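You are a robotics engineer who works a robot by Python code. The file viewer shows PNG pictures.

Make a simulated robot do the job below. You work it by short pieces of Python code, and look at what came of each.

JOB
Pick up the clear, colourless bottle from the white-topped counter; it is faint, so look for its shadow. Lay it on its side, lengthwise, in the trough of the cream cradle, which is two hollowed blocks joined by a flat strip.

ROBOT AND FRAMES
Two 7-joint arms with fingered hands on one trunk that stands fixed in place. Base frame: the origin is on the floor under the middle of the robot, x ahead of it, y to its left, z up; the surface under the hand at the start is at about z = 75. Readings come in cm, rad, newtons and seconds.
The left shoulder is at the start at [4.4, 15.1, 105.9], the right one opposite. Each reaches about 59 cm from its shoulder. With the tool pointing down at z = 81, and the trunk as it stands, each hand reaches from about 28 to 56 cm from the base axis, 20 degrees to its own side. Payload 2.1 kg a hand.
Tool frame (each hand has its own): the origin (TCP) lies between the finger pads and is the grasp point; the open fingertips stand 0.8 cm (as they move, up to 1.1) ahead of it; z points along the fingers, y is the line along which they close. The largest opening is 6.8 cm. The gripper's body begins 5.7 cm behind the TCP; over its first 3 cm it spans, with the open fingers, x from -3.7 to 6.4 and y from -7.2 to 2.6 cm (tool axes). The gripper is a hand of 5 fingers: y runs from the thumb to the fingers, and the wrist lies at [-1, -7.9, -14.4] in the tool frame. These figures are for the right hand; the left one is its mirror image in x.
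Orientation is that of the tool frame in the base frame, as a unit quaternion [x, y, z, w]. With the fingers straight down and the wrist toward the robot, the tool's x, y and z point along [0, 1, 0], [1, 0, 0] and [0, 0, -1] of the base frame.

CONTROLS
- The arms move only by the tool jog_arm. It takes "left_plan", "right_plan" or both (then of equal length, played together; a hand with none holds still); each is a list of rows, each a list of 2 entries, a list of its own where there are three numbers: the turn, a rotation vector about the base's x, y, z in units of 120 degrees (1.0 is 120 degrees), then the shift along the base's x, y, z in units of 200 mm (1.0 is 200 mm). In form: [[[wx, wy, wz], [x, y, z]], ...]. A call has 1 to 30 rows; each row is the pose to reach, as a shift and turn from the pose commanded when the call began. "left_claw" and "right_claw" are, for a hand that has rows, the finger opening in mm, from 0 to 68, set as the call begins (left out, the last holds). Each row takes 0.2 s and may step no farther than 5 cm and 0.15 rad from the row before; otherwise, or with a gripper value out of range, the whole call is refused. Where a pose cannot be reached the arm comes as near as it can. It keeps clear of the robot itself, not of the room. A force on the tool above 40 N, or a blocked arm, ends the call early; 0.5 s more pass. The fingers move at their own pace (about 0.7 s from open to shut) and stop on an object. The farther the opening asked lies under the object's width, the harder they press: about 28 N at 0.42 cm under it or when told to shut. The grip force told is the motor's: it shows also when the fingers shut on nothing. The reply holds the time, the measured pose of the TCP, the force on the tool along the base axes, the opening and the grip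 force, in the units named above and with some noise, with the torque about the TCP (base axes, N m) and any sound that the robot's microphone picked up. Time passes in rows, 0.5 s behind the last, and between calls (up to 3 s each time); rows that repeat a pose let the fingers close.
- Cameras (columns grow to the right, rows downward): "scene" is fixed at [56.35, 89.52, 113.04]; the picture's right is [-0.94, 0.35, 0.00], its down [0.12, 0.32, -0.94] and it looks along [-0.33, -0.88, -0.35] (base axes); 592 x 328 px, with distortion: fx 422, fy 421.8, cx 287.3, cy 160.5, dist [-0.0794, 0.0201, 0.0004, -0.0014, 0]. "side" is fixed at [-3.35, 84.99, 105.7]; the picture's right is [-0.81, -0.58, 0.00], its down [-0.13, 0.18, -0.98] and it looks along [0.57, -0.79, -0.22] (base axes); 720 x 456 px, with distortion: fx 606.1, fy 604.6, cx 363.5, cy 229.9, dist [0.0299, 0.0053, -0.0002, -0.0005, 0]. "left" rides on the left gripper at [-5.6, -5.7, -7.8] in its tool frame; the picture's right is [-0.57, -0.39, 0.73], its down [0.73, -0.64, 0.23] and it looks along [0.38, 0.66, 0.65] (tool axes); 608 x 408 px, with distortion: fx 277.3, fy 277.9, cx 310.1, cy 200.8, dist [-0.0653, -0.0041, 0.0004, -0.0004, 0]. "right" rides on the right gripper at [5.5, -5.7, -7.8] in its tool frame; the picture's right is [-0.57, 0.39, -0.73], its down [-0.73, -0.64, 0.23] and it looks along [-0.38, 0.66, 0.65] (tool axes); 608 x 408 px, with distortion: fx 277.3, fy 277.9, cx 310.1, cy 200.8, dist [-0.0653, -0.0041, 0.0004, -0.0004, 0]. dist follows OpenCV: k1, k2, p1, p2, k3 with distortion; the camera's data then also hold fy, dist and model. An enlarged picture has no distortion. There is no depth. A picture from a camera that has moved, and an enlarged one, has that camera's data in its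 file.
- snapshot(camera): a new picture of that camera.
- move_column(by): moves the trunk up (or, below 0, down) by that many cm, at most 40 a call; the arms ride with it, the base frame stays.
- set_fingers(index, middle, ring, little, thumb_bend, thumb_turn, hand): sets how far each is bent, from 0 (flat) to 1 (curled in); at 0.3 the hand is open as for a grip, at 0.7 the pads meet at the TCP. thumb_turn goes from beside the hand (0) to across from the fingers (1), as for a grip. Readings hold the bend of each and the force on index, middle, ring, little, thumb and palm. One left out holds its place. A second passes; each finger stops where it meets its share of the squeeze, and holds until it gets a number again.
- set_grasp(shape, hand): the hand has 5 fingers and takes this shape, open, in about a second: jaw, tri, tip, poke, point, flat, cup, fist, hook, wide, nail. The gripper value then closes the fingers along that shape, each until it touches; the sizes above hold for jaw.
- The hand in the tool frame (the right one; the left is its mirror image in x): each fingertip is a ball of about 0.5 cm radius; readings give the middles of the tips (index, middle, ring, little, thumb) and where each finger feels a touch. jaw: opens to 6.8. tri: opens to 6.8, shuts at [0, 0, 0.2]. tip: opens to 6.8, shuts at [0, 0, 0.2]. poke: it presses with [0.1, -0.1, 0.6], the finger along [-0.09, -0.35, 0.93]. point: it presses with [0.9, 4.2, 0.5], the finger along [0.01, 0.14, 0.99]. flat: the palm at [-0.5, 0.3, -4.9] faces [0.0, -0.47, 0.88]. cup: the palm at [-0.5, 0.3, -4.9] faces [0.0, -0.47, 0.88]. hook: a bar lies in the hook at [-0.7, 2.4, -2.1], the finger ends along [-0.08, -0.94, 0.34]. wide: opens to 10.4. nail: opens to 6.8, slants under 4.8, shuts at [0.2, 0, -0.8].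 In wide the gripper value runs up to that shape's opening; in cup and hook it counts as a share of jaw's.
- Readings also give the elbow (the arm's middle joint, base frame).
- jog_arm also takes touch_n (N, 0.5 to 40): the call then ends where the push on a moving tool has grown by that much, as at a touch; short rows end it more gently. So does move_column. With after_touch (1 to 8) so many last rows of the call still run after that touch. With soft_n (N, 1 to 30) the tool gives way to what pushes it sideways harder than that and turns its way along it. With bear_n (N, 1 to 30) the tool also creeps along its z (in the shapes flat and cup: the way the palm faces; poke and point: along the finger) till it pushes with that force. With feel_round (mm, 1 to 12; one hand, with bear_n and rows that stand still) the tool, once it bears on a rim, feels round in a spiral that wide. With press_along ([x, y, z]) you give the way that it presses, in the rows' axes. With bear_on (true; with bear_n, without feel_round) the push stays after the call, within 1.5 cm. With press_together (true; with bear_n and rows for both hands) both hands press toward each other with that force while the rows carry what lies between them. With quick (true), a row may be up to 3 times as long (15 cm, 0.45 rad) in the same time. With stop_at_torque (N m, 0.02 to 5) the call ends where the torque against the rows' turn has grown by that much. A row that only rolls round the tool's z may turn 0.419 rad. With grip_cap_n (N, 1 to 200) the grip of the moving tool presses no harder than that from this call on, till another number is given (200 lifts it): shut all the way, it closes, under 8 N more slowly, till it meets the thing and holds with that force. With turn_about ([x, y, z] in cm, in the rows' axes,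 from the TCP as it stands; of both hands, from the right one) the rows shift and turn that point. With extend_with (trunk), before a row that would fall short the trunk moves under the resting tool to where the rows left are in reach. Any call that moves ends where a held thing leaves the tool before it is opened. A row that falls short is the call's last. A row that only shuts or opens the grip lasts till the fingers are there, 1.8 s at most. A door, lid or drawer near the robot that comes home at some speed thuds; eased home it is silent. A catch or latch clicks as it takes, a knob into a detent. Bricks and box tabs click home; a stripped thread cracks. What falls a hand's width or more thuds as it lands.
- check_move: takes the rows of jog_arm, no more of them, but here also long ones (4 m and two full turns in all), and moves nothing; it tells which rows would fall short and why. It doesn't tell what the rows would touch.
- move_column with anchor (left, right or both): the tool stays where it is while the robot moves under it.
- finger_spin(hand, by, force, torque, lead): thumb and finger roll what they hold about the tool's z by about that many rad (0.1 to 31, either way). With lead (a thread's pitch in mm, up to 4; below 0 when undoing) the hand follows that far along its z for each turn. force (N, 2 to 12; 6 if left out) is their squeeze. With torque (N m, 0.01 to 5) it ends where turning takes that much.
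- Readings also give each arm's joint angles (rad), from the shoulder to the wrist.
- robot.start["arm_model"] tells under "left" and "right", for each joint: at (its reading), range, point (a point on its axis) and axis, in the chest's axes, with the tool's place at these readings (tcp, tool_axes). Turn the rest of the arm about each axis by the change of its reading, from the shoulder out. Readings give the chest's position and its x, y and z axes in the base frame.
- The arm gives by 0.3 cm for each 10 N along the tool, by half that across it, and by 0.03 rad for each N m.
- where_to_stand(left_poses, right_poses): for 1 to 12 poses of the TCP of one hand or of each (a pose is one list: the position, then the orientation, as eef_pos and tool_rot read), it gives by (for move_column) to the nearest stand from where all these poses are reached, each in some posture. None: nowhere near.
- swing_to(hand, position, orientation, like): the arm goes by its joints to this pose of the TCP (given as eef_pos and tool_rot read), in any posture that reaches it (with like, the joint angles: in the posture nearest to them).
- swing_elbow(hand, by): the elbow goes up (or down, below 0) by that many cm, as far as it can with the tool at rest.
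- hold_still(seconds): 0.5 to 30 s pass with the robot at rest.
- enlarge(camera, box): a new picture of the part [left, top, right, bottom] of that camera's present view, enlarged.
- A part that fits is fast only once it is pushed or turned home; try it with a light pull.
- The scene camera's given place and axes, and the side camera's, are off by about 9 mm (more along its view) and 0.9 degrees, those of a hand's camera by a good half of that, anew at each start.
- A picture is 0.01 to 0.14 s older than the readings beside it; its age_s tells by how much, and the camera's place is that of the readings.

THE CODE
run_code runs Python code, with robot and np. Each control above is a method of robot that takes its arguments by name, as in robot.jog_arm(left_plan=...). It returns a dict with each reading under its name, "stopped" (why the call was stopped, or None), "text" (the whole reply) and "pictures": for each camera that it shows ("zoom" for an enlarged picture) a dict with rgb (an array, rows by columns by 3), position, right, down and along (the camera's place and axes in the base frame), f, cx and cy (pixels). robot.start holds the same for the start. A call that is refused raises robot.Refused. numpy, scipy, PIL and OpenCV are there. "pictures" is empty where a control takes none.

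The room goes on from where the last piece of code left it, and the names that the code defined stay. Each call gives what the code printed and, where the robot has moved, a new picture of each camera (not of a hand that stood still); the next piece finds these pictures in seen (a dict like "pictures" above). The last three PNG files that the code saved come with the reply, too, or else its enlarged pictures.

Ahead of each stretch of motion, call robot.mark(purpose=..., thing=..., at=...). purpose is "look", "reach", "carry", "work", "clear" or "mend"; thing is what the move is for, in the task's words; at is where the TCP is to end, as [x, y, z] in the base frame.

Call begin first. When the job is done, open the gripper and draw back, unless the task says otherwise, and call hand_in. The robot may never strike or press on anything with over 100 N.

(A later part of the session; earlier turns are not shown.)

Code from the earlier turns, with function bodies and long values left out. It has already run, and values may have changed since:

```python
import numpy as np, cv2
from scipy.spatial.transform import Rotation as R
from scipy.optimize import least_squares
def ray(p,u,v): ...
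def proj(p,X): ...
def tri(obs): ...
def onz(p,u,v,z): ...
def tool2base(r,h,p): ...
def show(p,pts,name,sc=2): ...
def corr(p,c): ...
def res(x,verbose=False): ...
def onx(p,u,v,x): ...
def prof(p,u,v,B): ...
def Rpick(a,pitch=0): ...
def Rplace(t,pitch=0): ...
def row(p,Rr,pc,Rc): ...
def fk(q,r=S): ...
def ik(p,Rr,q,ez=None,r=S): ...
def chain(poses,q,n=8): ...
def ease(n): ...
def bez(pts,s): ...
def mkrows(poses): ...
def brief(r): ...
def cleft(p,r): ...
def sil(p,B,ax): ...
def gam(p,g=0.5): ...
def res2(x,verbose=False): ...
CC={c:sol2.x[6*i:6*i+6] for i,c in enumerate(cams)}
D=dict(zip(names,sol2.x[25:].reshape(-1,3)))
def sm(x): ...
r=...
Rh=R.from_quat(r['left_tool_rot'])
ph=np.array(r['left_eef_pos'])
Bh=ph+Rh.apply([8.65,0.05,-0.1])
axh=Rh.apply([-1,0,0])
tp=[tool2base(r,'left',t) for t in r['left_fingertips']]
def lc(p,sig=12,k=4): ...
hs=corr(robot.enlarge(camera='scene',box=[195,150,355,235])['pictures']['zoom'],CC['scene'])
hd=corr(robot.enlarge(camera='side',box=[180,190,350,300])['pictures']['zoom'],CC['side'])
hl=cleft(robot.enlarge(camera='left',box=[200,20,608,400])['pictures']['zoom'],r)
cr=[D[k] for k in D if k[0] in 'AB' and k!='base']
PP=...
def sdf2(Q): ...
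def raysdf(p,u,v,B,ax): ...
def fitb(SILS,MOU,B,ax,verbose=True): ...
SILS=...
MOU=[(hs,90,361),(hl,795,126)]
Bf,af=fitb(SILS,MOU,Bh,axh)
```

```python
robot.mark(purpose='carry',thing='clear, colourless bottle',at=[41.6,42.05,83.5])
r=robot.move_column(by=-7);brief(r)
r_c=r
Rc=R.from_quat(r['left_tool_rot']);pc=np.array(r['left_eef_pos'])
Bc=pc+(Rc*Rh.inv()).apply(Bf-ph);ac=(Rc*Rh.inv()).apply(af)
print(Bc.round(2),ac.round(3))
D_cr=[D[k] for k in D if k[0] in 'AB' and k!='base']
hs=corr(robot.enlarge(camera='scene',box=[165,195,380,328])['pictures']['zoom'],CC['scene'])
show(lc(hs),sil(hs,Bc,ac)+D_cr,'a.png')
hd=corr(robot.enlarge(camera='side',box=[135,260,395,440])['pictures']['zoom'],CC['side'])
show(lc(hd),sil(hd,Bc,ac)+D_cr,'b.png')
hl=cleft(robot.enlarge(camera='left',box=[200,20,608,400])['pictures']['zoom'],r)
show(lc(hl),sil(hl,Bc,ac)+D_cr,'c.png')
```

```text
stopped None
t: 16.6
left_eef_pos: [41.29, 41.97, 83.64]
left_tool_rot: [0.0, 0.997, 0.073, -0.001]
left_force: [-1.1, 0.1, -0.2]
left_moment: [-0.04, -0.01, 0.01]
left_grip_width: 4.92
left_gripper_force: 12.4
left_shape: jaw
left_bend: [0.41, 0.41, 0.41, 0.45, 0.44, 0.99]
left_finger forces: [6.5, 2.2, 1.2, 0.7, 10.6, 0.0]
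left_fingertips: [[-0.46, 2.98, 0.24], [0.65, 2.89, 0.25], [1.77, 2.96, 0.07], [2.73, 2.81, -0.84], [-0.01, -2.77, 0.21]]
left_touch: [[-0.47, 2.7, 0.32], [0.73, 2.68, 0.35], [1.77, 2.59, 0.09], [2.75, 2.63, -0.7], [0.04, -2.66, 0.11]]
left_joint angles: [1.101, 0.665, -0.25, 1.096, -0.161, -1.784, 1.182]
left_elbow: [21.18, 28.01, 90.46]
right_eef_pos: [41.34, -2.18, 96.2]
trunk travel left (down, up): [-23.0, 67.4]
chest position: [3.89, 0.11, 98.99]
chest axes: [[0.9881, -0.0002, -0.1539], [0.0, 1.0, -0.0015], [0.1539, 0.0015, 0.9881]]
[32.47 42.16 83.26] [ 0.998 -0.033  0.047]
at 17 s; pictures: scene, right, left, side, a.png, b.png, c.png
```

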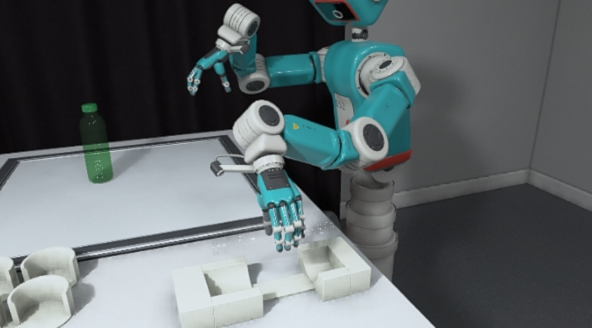

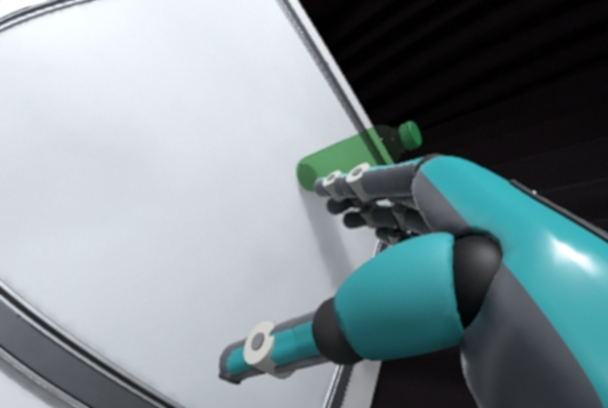

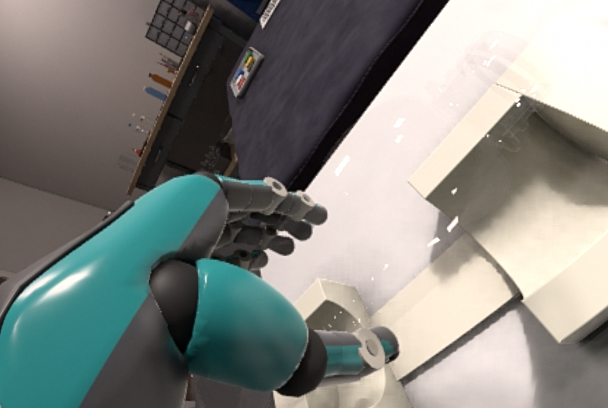

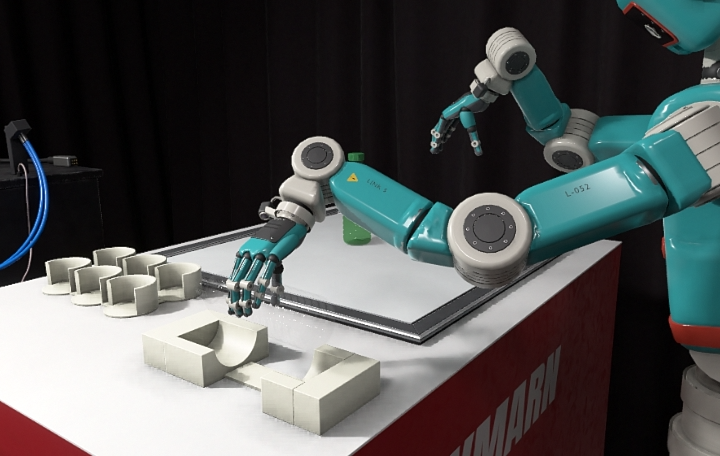

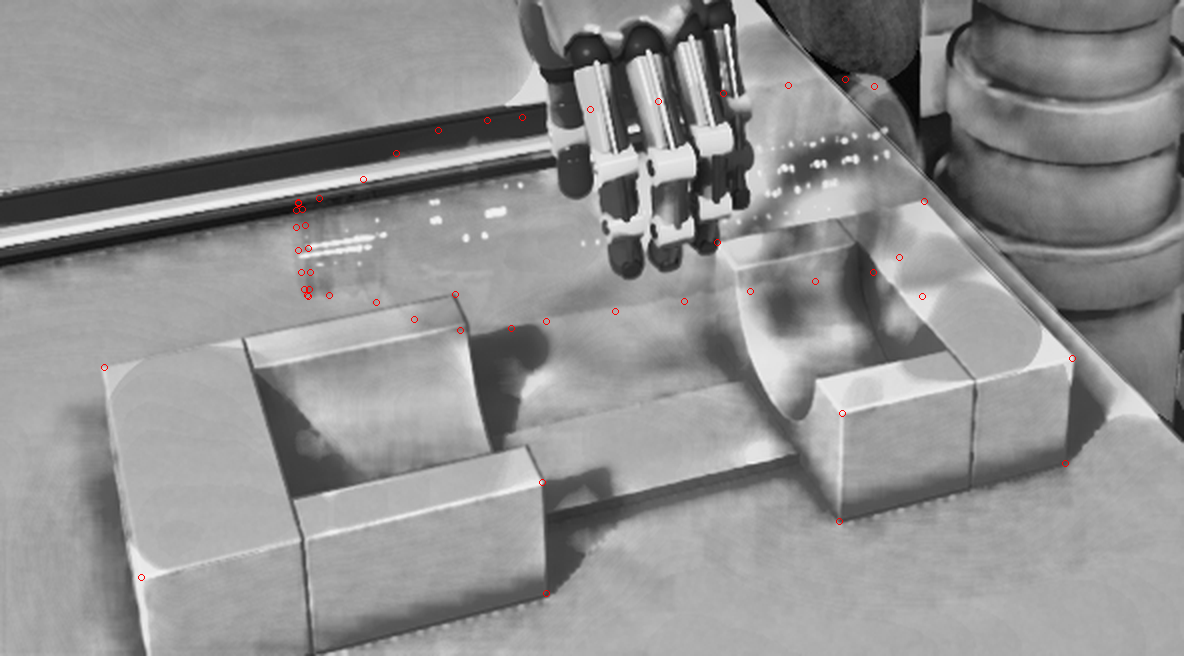

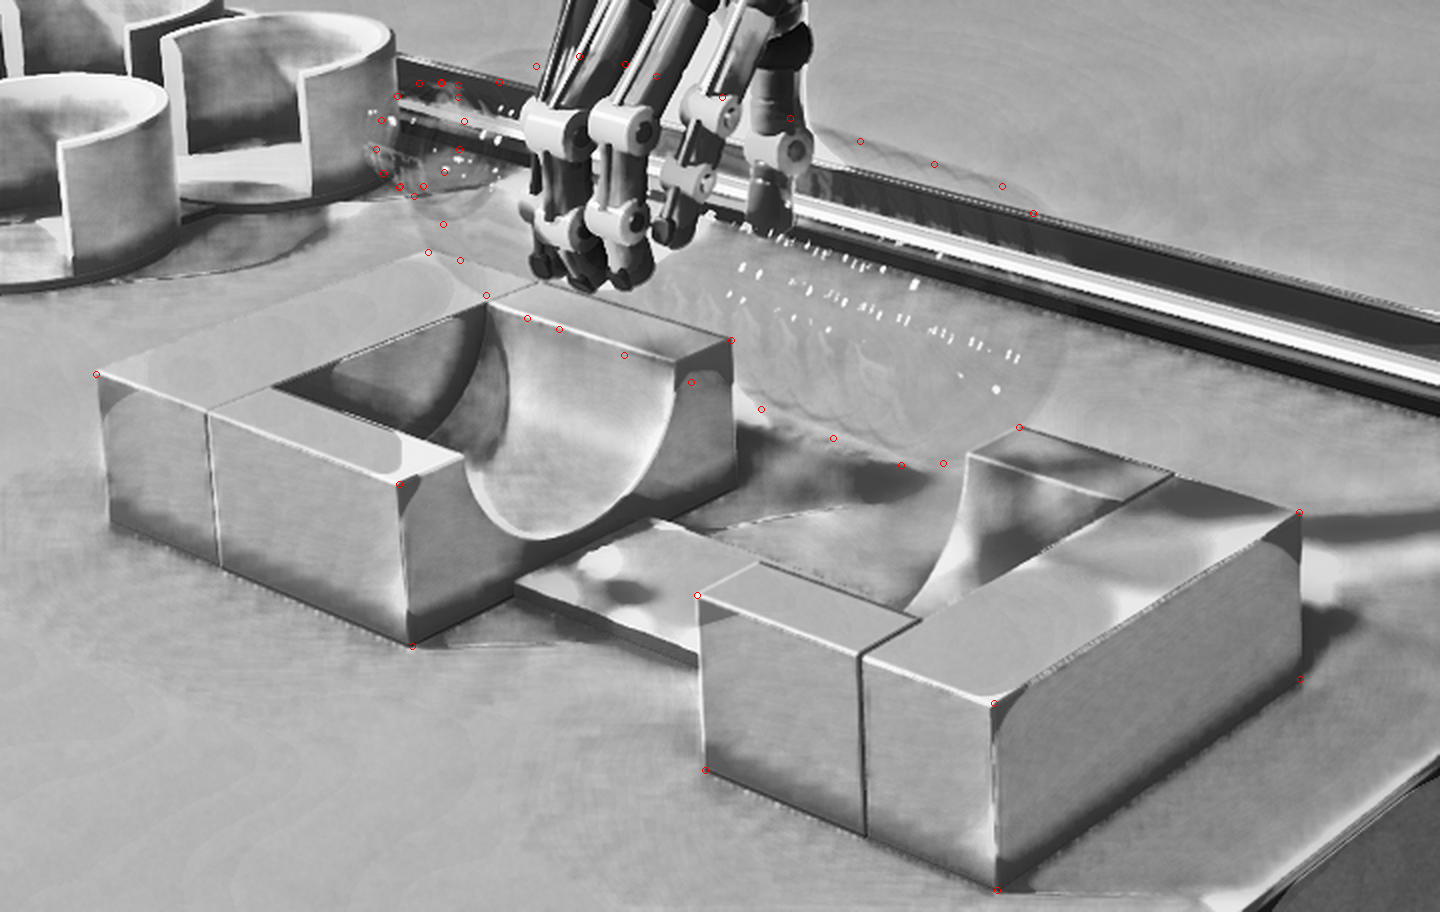

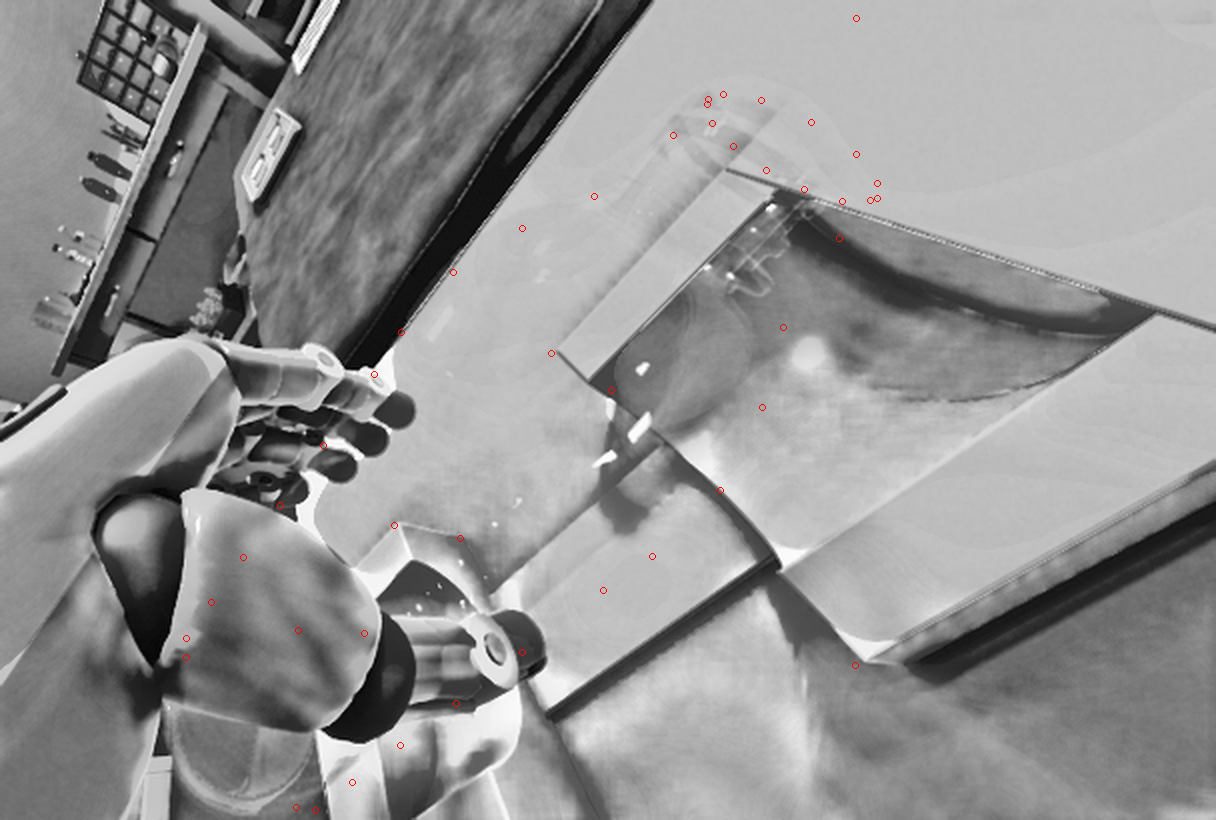

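```python
tgt=np.array([1,-0.004,0.]);tgt/=np.linalg.norm(tgt)
w=np.cross(ac,tgt);w=w/np.linalg.norm(w)*np.arcsin(np.linalg.norm(w))
mid=Bc+8.685*ac+[0.07,0.03,0];print(mid.round(2),np.degrees(w).round(1))
dxy=np.array([41.65,42.07])-mid[:2]
dz=[-0.25,-0.7,-1.2,-1.7,-2.2,-2.7,-3.2,-3.6,-3.95,-4.25,-4.5,-4.68,-4.82,-4.95,-5.05]
fr=[0.2,0.5,0.8,1]+[1]*11
rows=[[(w*f/np.radians(120)).tolist(),[dxy[0]*f/20,dxy[1]*f/20,z/20]] for f,z in zip(fr,dz)]
c=robot.check_move(left_plan=rows);print(c['text'])
if 'every row is in reach' in c['text']:
    robot.mark(purpose='carry',thing='clear, colourless bottle',at=[float(pc[0]+dxy[0]),float(pc[1]+dxy[1]),78.8])
    r=robot.jog_arm(left_plan=rows,touch_n=3);brief(r)
    Rd=R.from_quat(r['left_tool_rot']);pd=np.array(r['left_eef_pos'])
    Bd=pd+(Rd*Rh.inv()).apply(Bf-ph);ad=(Rd*Rh.inv()).apply(af);print(Bd.round(2),ad.round(3))
    hs=corr(robot.enlarge(camera='scene',box=[165,205,380,328])['pictures']['zoom'],CC['scene'])
    show(lc(hs),sil(hs,Bd,ad)+D_cr,'a.png')
    hd=corr(robot.enlarge(camera='side',box=[135,280,395,440])['pictures']['zoom'],CC['side'])
    show(lc(hd),sil(hd,Bd,ad)+D_cr,'b.png')
```

```text
[41.21 41.9  83.67] [0.  2.7 1.7]
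every row is in reach
left fingertips at the last pose, as now bent (base frame): [[42.2, 45.1, 78.6], [41.1, 45.0, 78.7], [40.0, 45.0, 79.0], [39.0, 44.7, 79.9], [41.9, 39.4, 78.0]]
stopped stopped in row 15 (left hand): the force on the tool changed by as much as was asked; the commanded pose now lies on the row's line, as far along as the tool got
t: 20.2
left_eef_pos: [41.97, 42.16, 78.74]
left_tool_rot: [-0.014, 0.997, 0.069, -0.026]
left_force: [1.0, -0.2, 2.2]
left_moment: [0.0, 0.01, -0.06]
left_grip_width: 4.81
left_gripper_force: 11.9
left_shape: jaw
left_bend: [0.42, 0.42, 0.42, 0.43, 0.44, 0.99]
left_finger forces: [6.4, 2.9, 1.2, 0.7, 11.1, 0.0]
left_fingertips: [[-0.44, 2.86, 0.24], [0.84, 2.9, 0.15], [1.71, 2.87, -0.08], [2.84, 2.79, -0.83], [0.01, -2.86, 0.29]]
left_touch: [[-0.43, 2.66, 0.25], [0.63, 2.59, 0.35], [1.74, 2.59, -0.04], [2.75, 2.59, -0.63], [-0.04, -2.69, -0.04]]
left_joint angles: [1.114, 0.59, -0.279, 0.838, -0.206, -1.623, 1.271]
left_elbow: [21.7, 26.55, 90.06]
right_eef_pos: [41.39, -2.17, 96.15]
left joints allow a turn about the tool's z of: [1.92, -0.175]
trunk travel left (down, up): [-22.9, 67.5]
chest position: [3.91, 0.06, 98.98]
chest axes: [[0.988, -0.0002, -0.1542], [0.0, 1.0, -0.001], [0.1542, 0.001, 0.988]]
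stopped in row 15 (left hand): the force on the tool changed by as much as was asked; the commanded pose now lies on the row's line, as far along as the tool got
[33.14 42.07 78.78] [ 1.    -0.001 -0.   ]
at 20 s; pictures: scene, left, side, a.png, b.png
```

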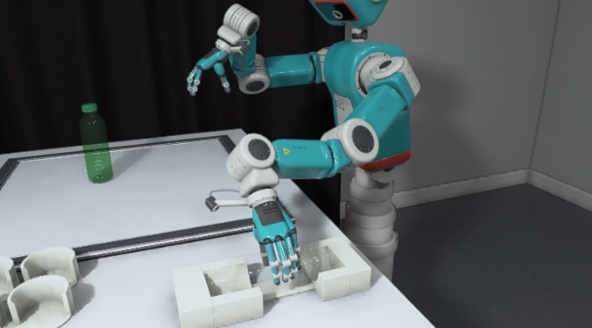

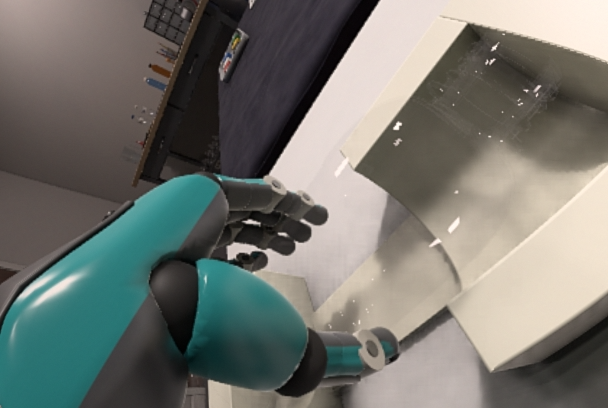

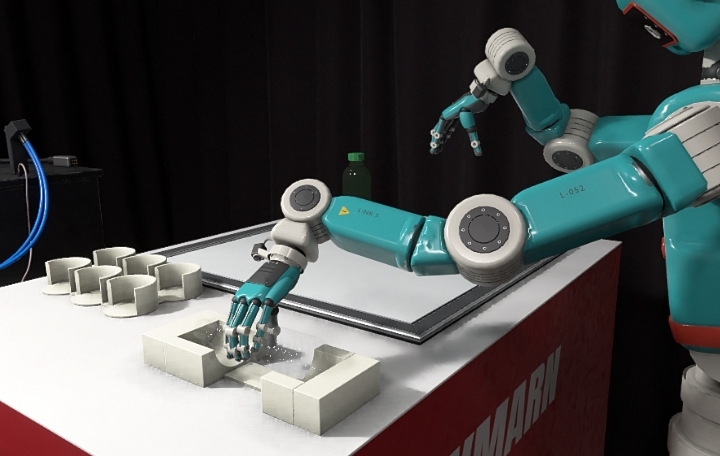

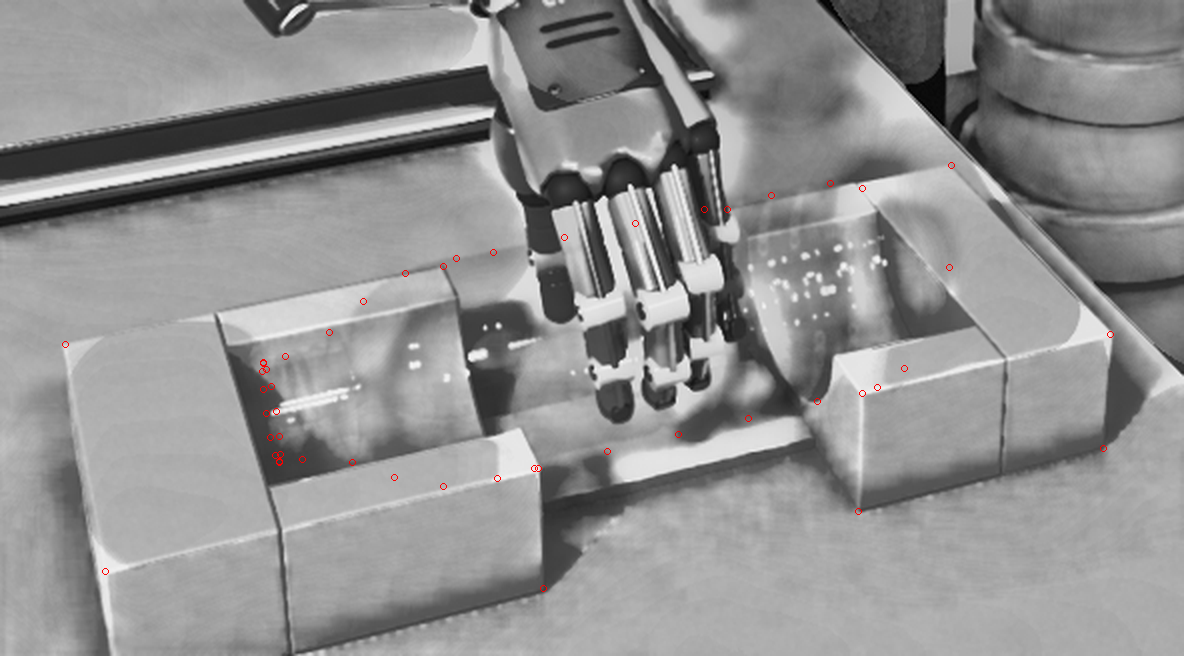

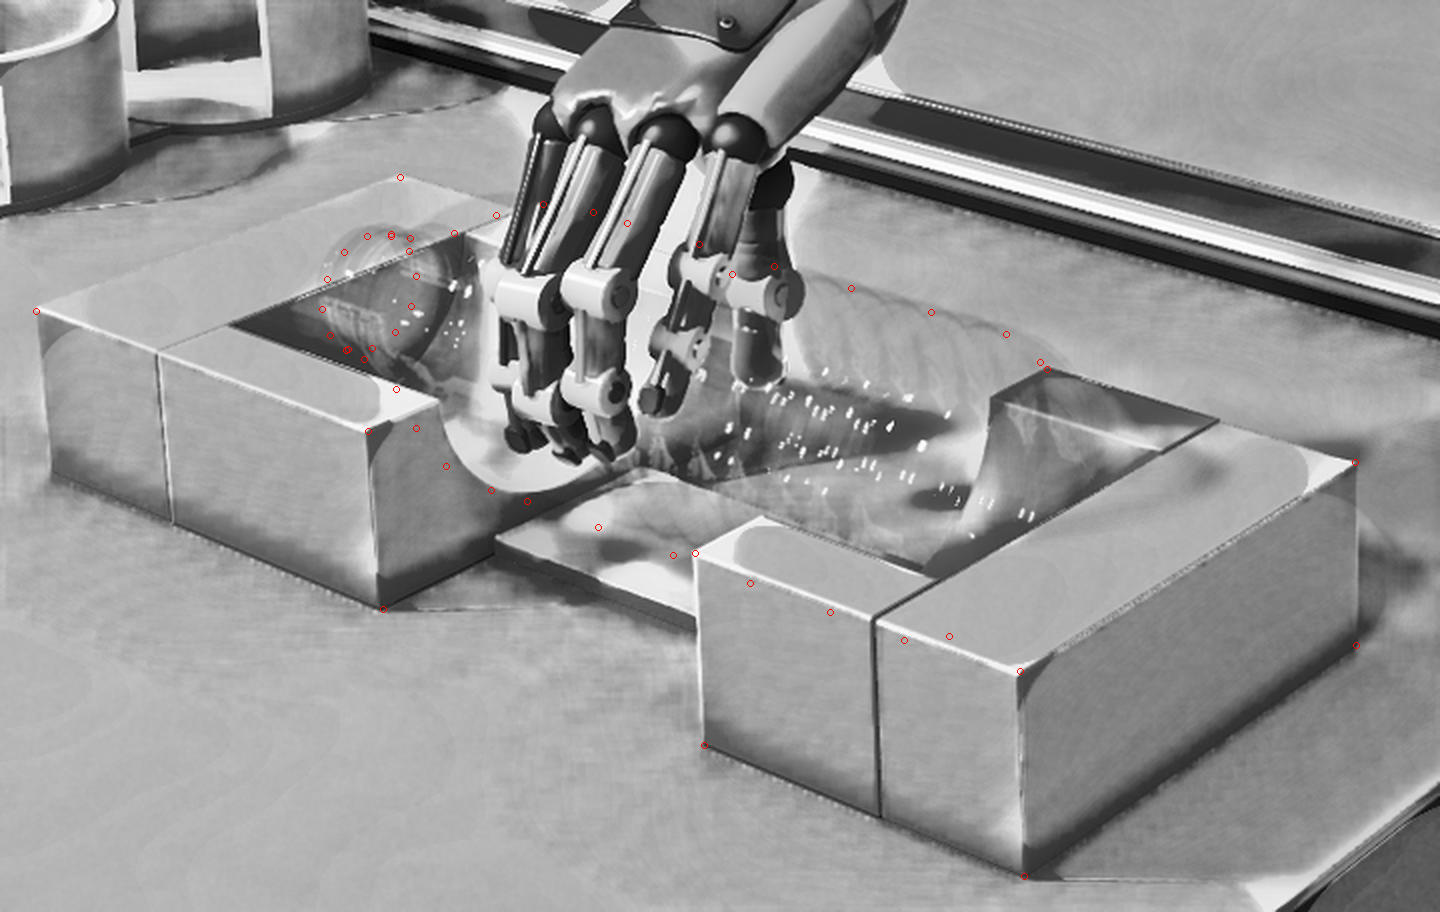

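```python
back=-Rd.apply([0,0,1])
ctrl=[np.zeros(3),back*6,back*10,back*13+[-2.5,-2.5,1.5]]
pts=[np.zeros(3)]*3+[bez(ctrl,s) for s in ease(11)]
rows=[[[0,0,0],(p/20).tolist()] for p in pts]
c=robot.check_move(left_plan=rows);print(c['text'])
if 'every row is in reach' in c['text']:
    robot.mark(purpose='clear',thing='clear, colourless bottle',at=[float(v) for v in pd+pts[-1]])
    r=robot.jog_arm(left_plan=rows,left_claw=68);brief(r)
    hs=corr(robot.enlarge(camera='scene',box=[165,205,380,328])['pictures']['zoom'],CC['scene'])
    show(lc(hs),sil(hs,Bd,ad)+D_cr,'a.png')
    hd=corr(robot.enlarge(camera='side',box=[135,280,395,440])['pictures']['zoom'],CC['side'])
    show(lc(hd),sil(hd,Bd,ad)+D_cr,'b.png');show(hd,[],'c.png')
```

```text
every row is in reach
left fingertips at the last pose, as now bent (base frame): [[40.4, 40.7, 93.2], [39.2, 40.7, 93.4], [38.3, 40.7, 93.7], [37.1, 40.4, 94.5], [40.1, 35.0, 92.6]]
stopped None
t: 24.2
left_eef_pos: [40.02, 37.88, 93.23]
left_tool_rot: [-0.011, 0.997, 0.073, -0.023]
left_force: [0.6, 0.2, -0.3]
left_moment: [0.04, -0.01, -0.01]
left_grip_width: 6.54
left_gripper_force: 0.1
left_shape: jaw
left_bend: [0.3, 0.3, 0.31, 0.3, 0.33, 0.97]
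left_finger forces: [0.1, 0.0, 0.1, 0.1, 0.0, 0.0]
left_fingertips: [[-0.41, 3.92, 0.19], [0.79, 3.95, 0.32], [1.88, 3.81, -0.01], [2.76, 3.65, -1.21], [-0.02, -3.96, 0.1]]
left_joint angles: [1.304, 0.387, 0.061, 1.25, -0.738, -2.023, 0.738]
left_elbow: [24.72, 23.34, 92.86]
right_eef_pos: [41.49, -2.27, 96.18]
left joints allow a turn about the tool's z of: [2.443, -0.524]
trunk travel left (down, up): [-22.9, 67.5]
chest position: [3.81, 0.09, 99.05]
chest axes: [[0.9881, -0.0001, -0.1536], [0.0, 1.0, -0.001], [0.1536, 0.001, 0.9881]]
at 24 s; pictures: scene, left, side, a.png, b.png, c.png
```

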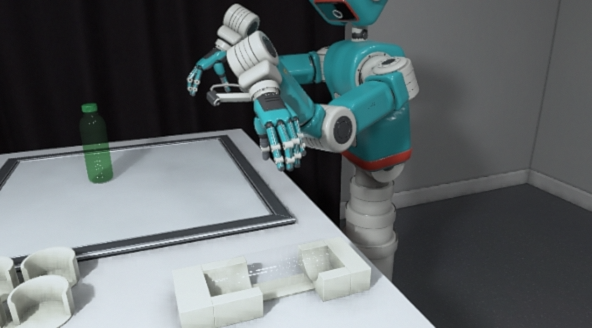

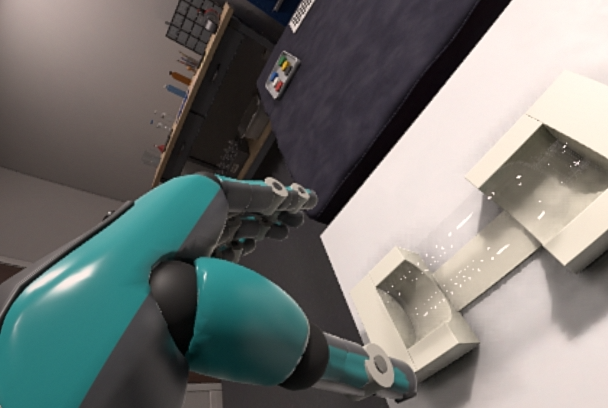

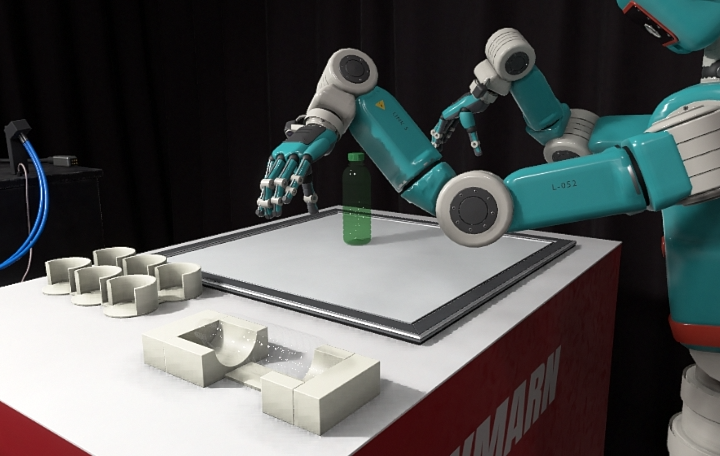

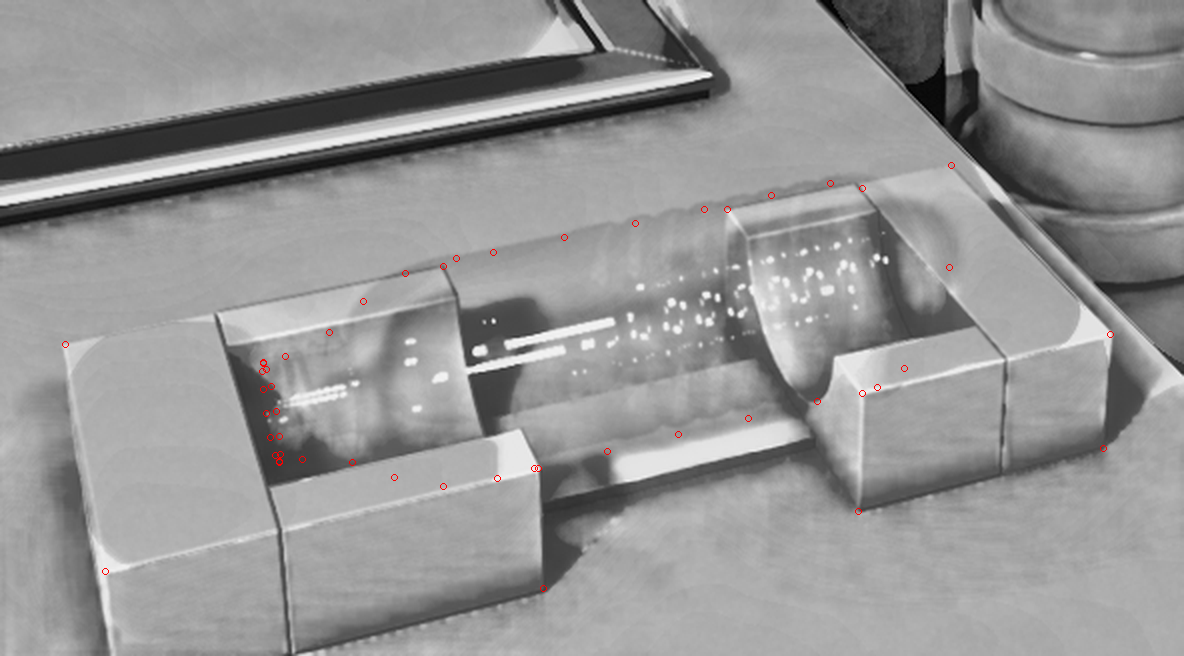

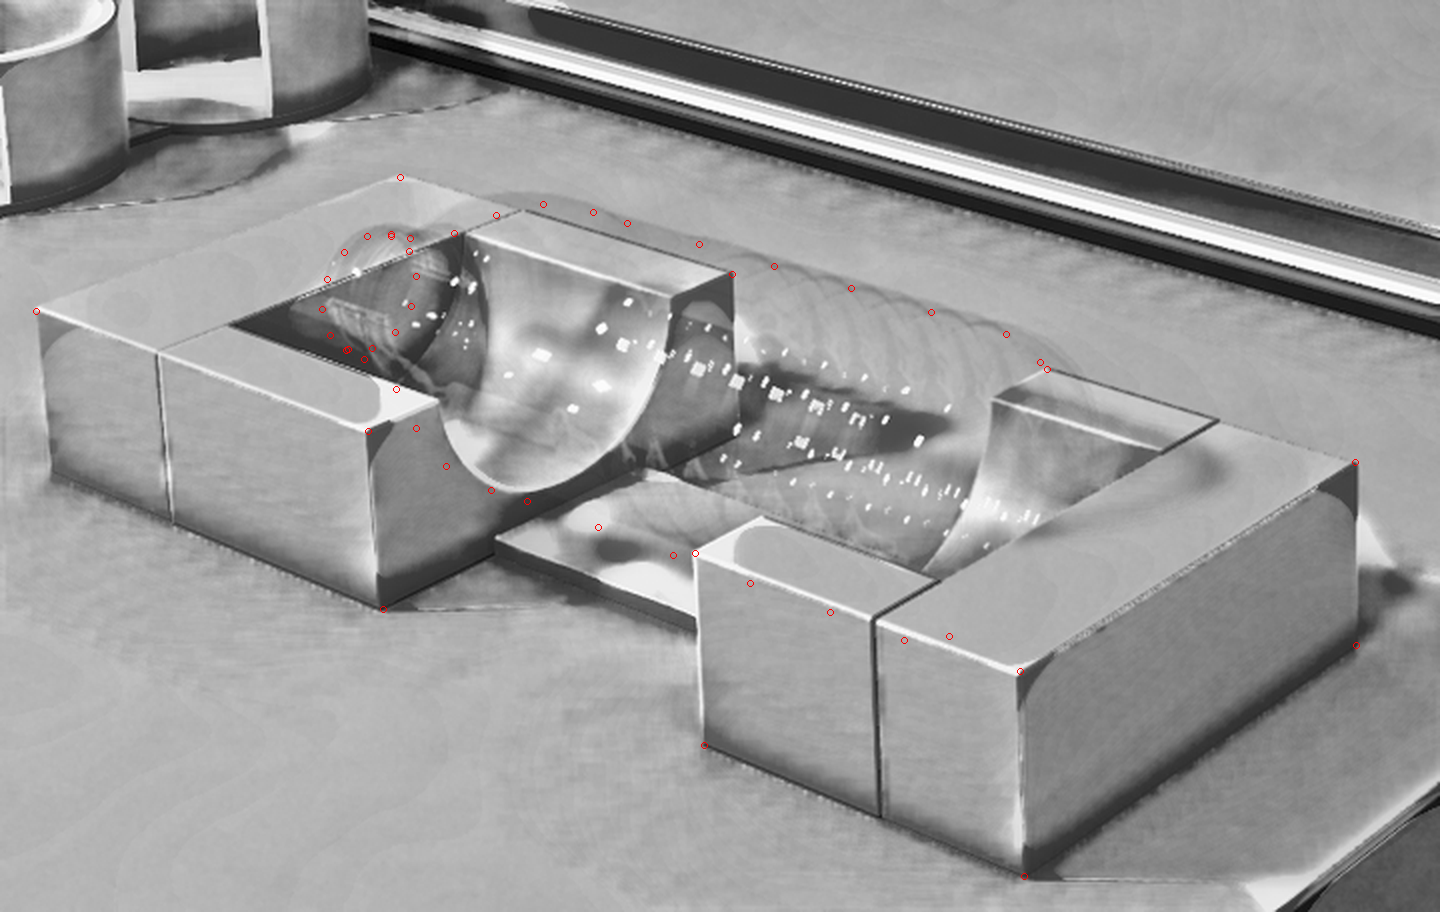

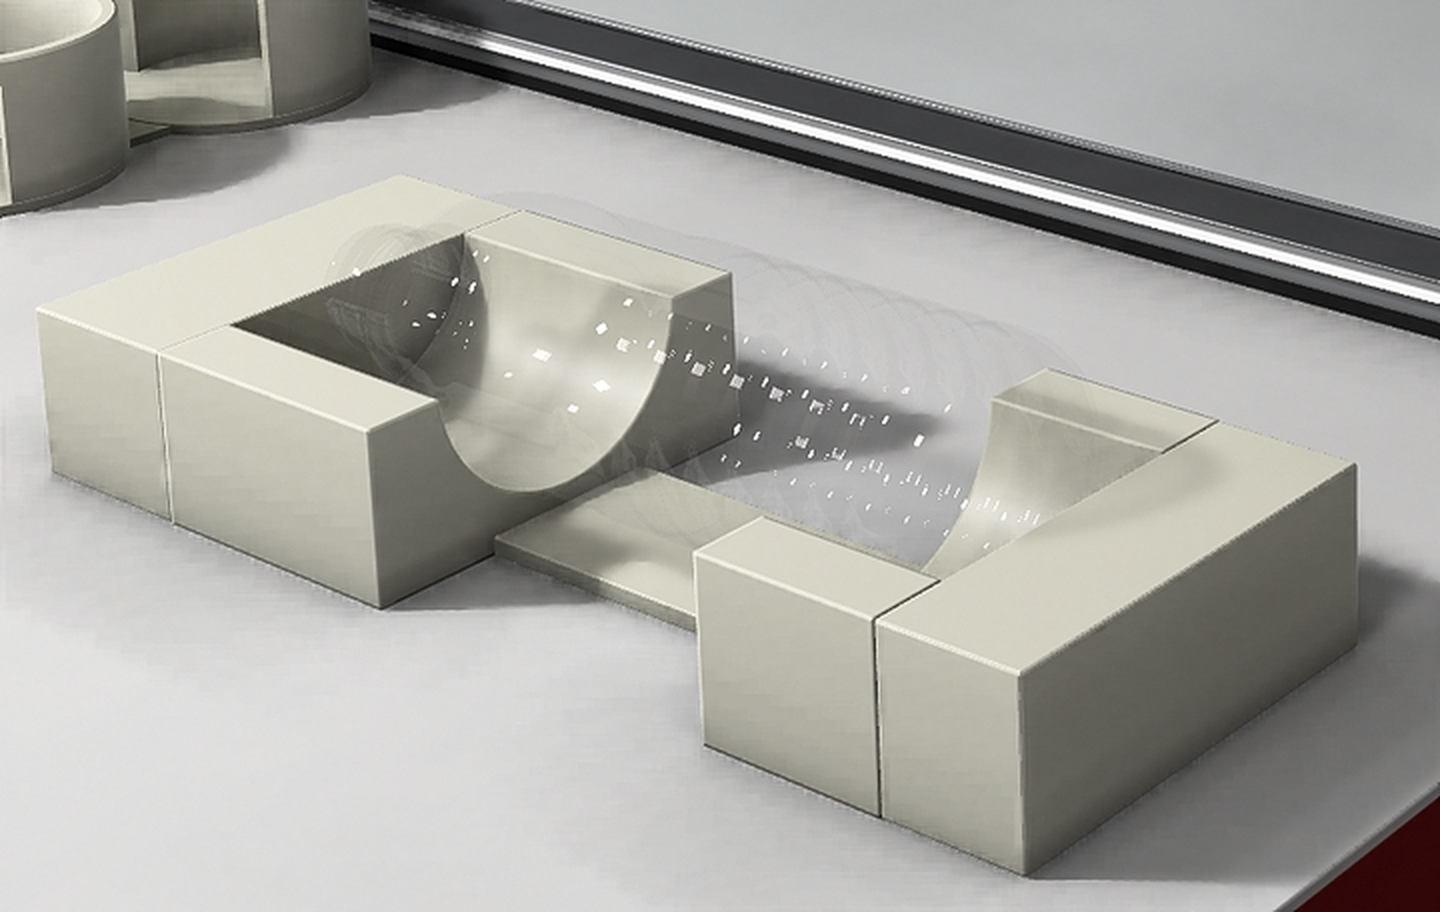

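Request:
hand_in()

```text
Handed in.
```

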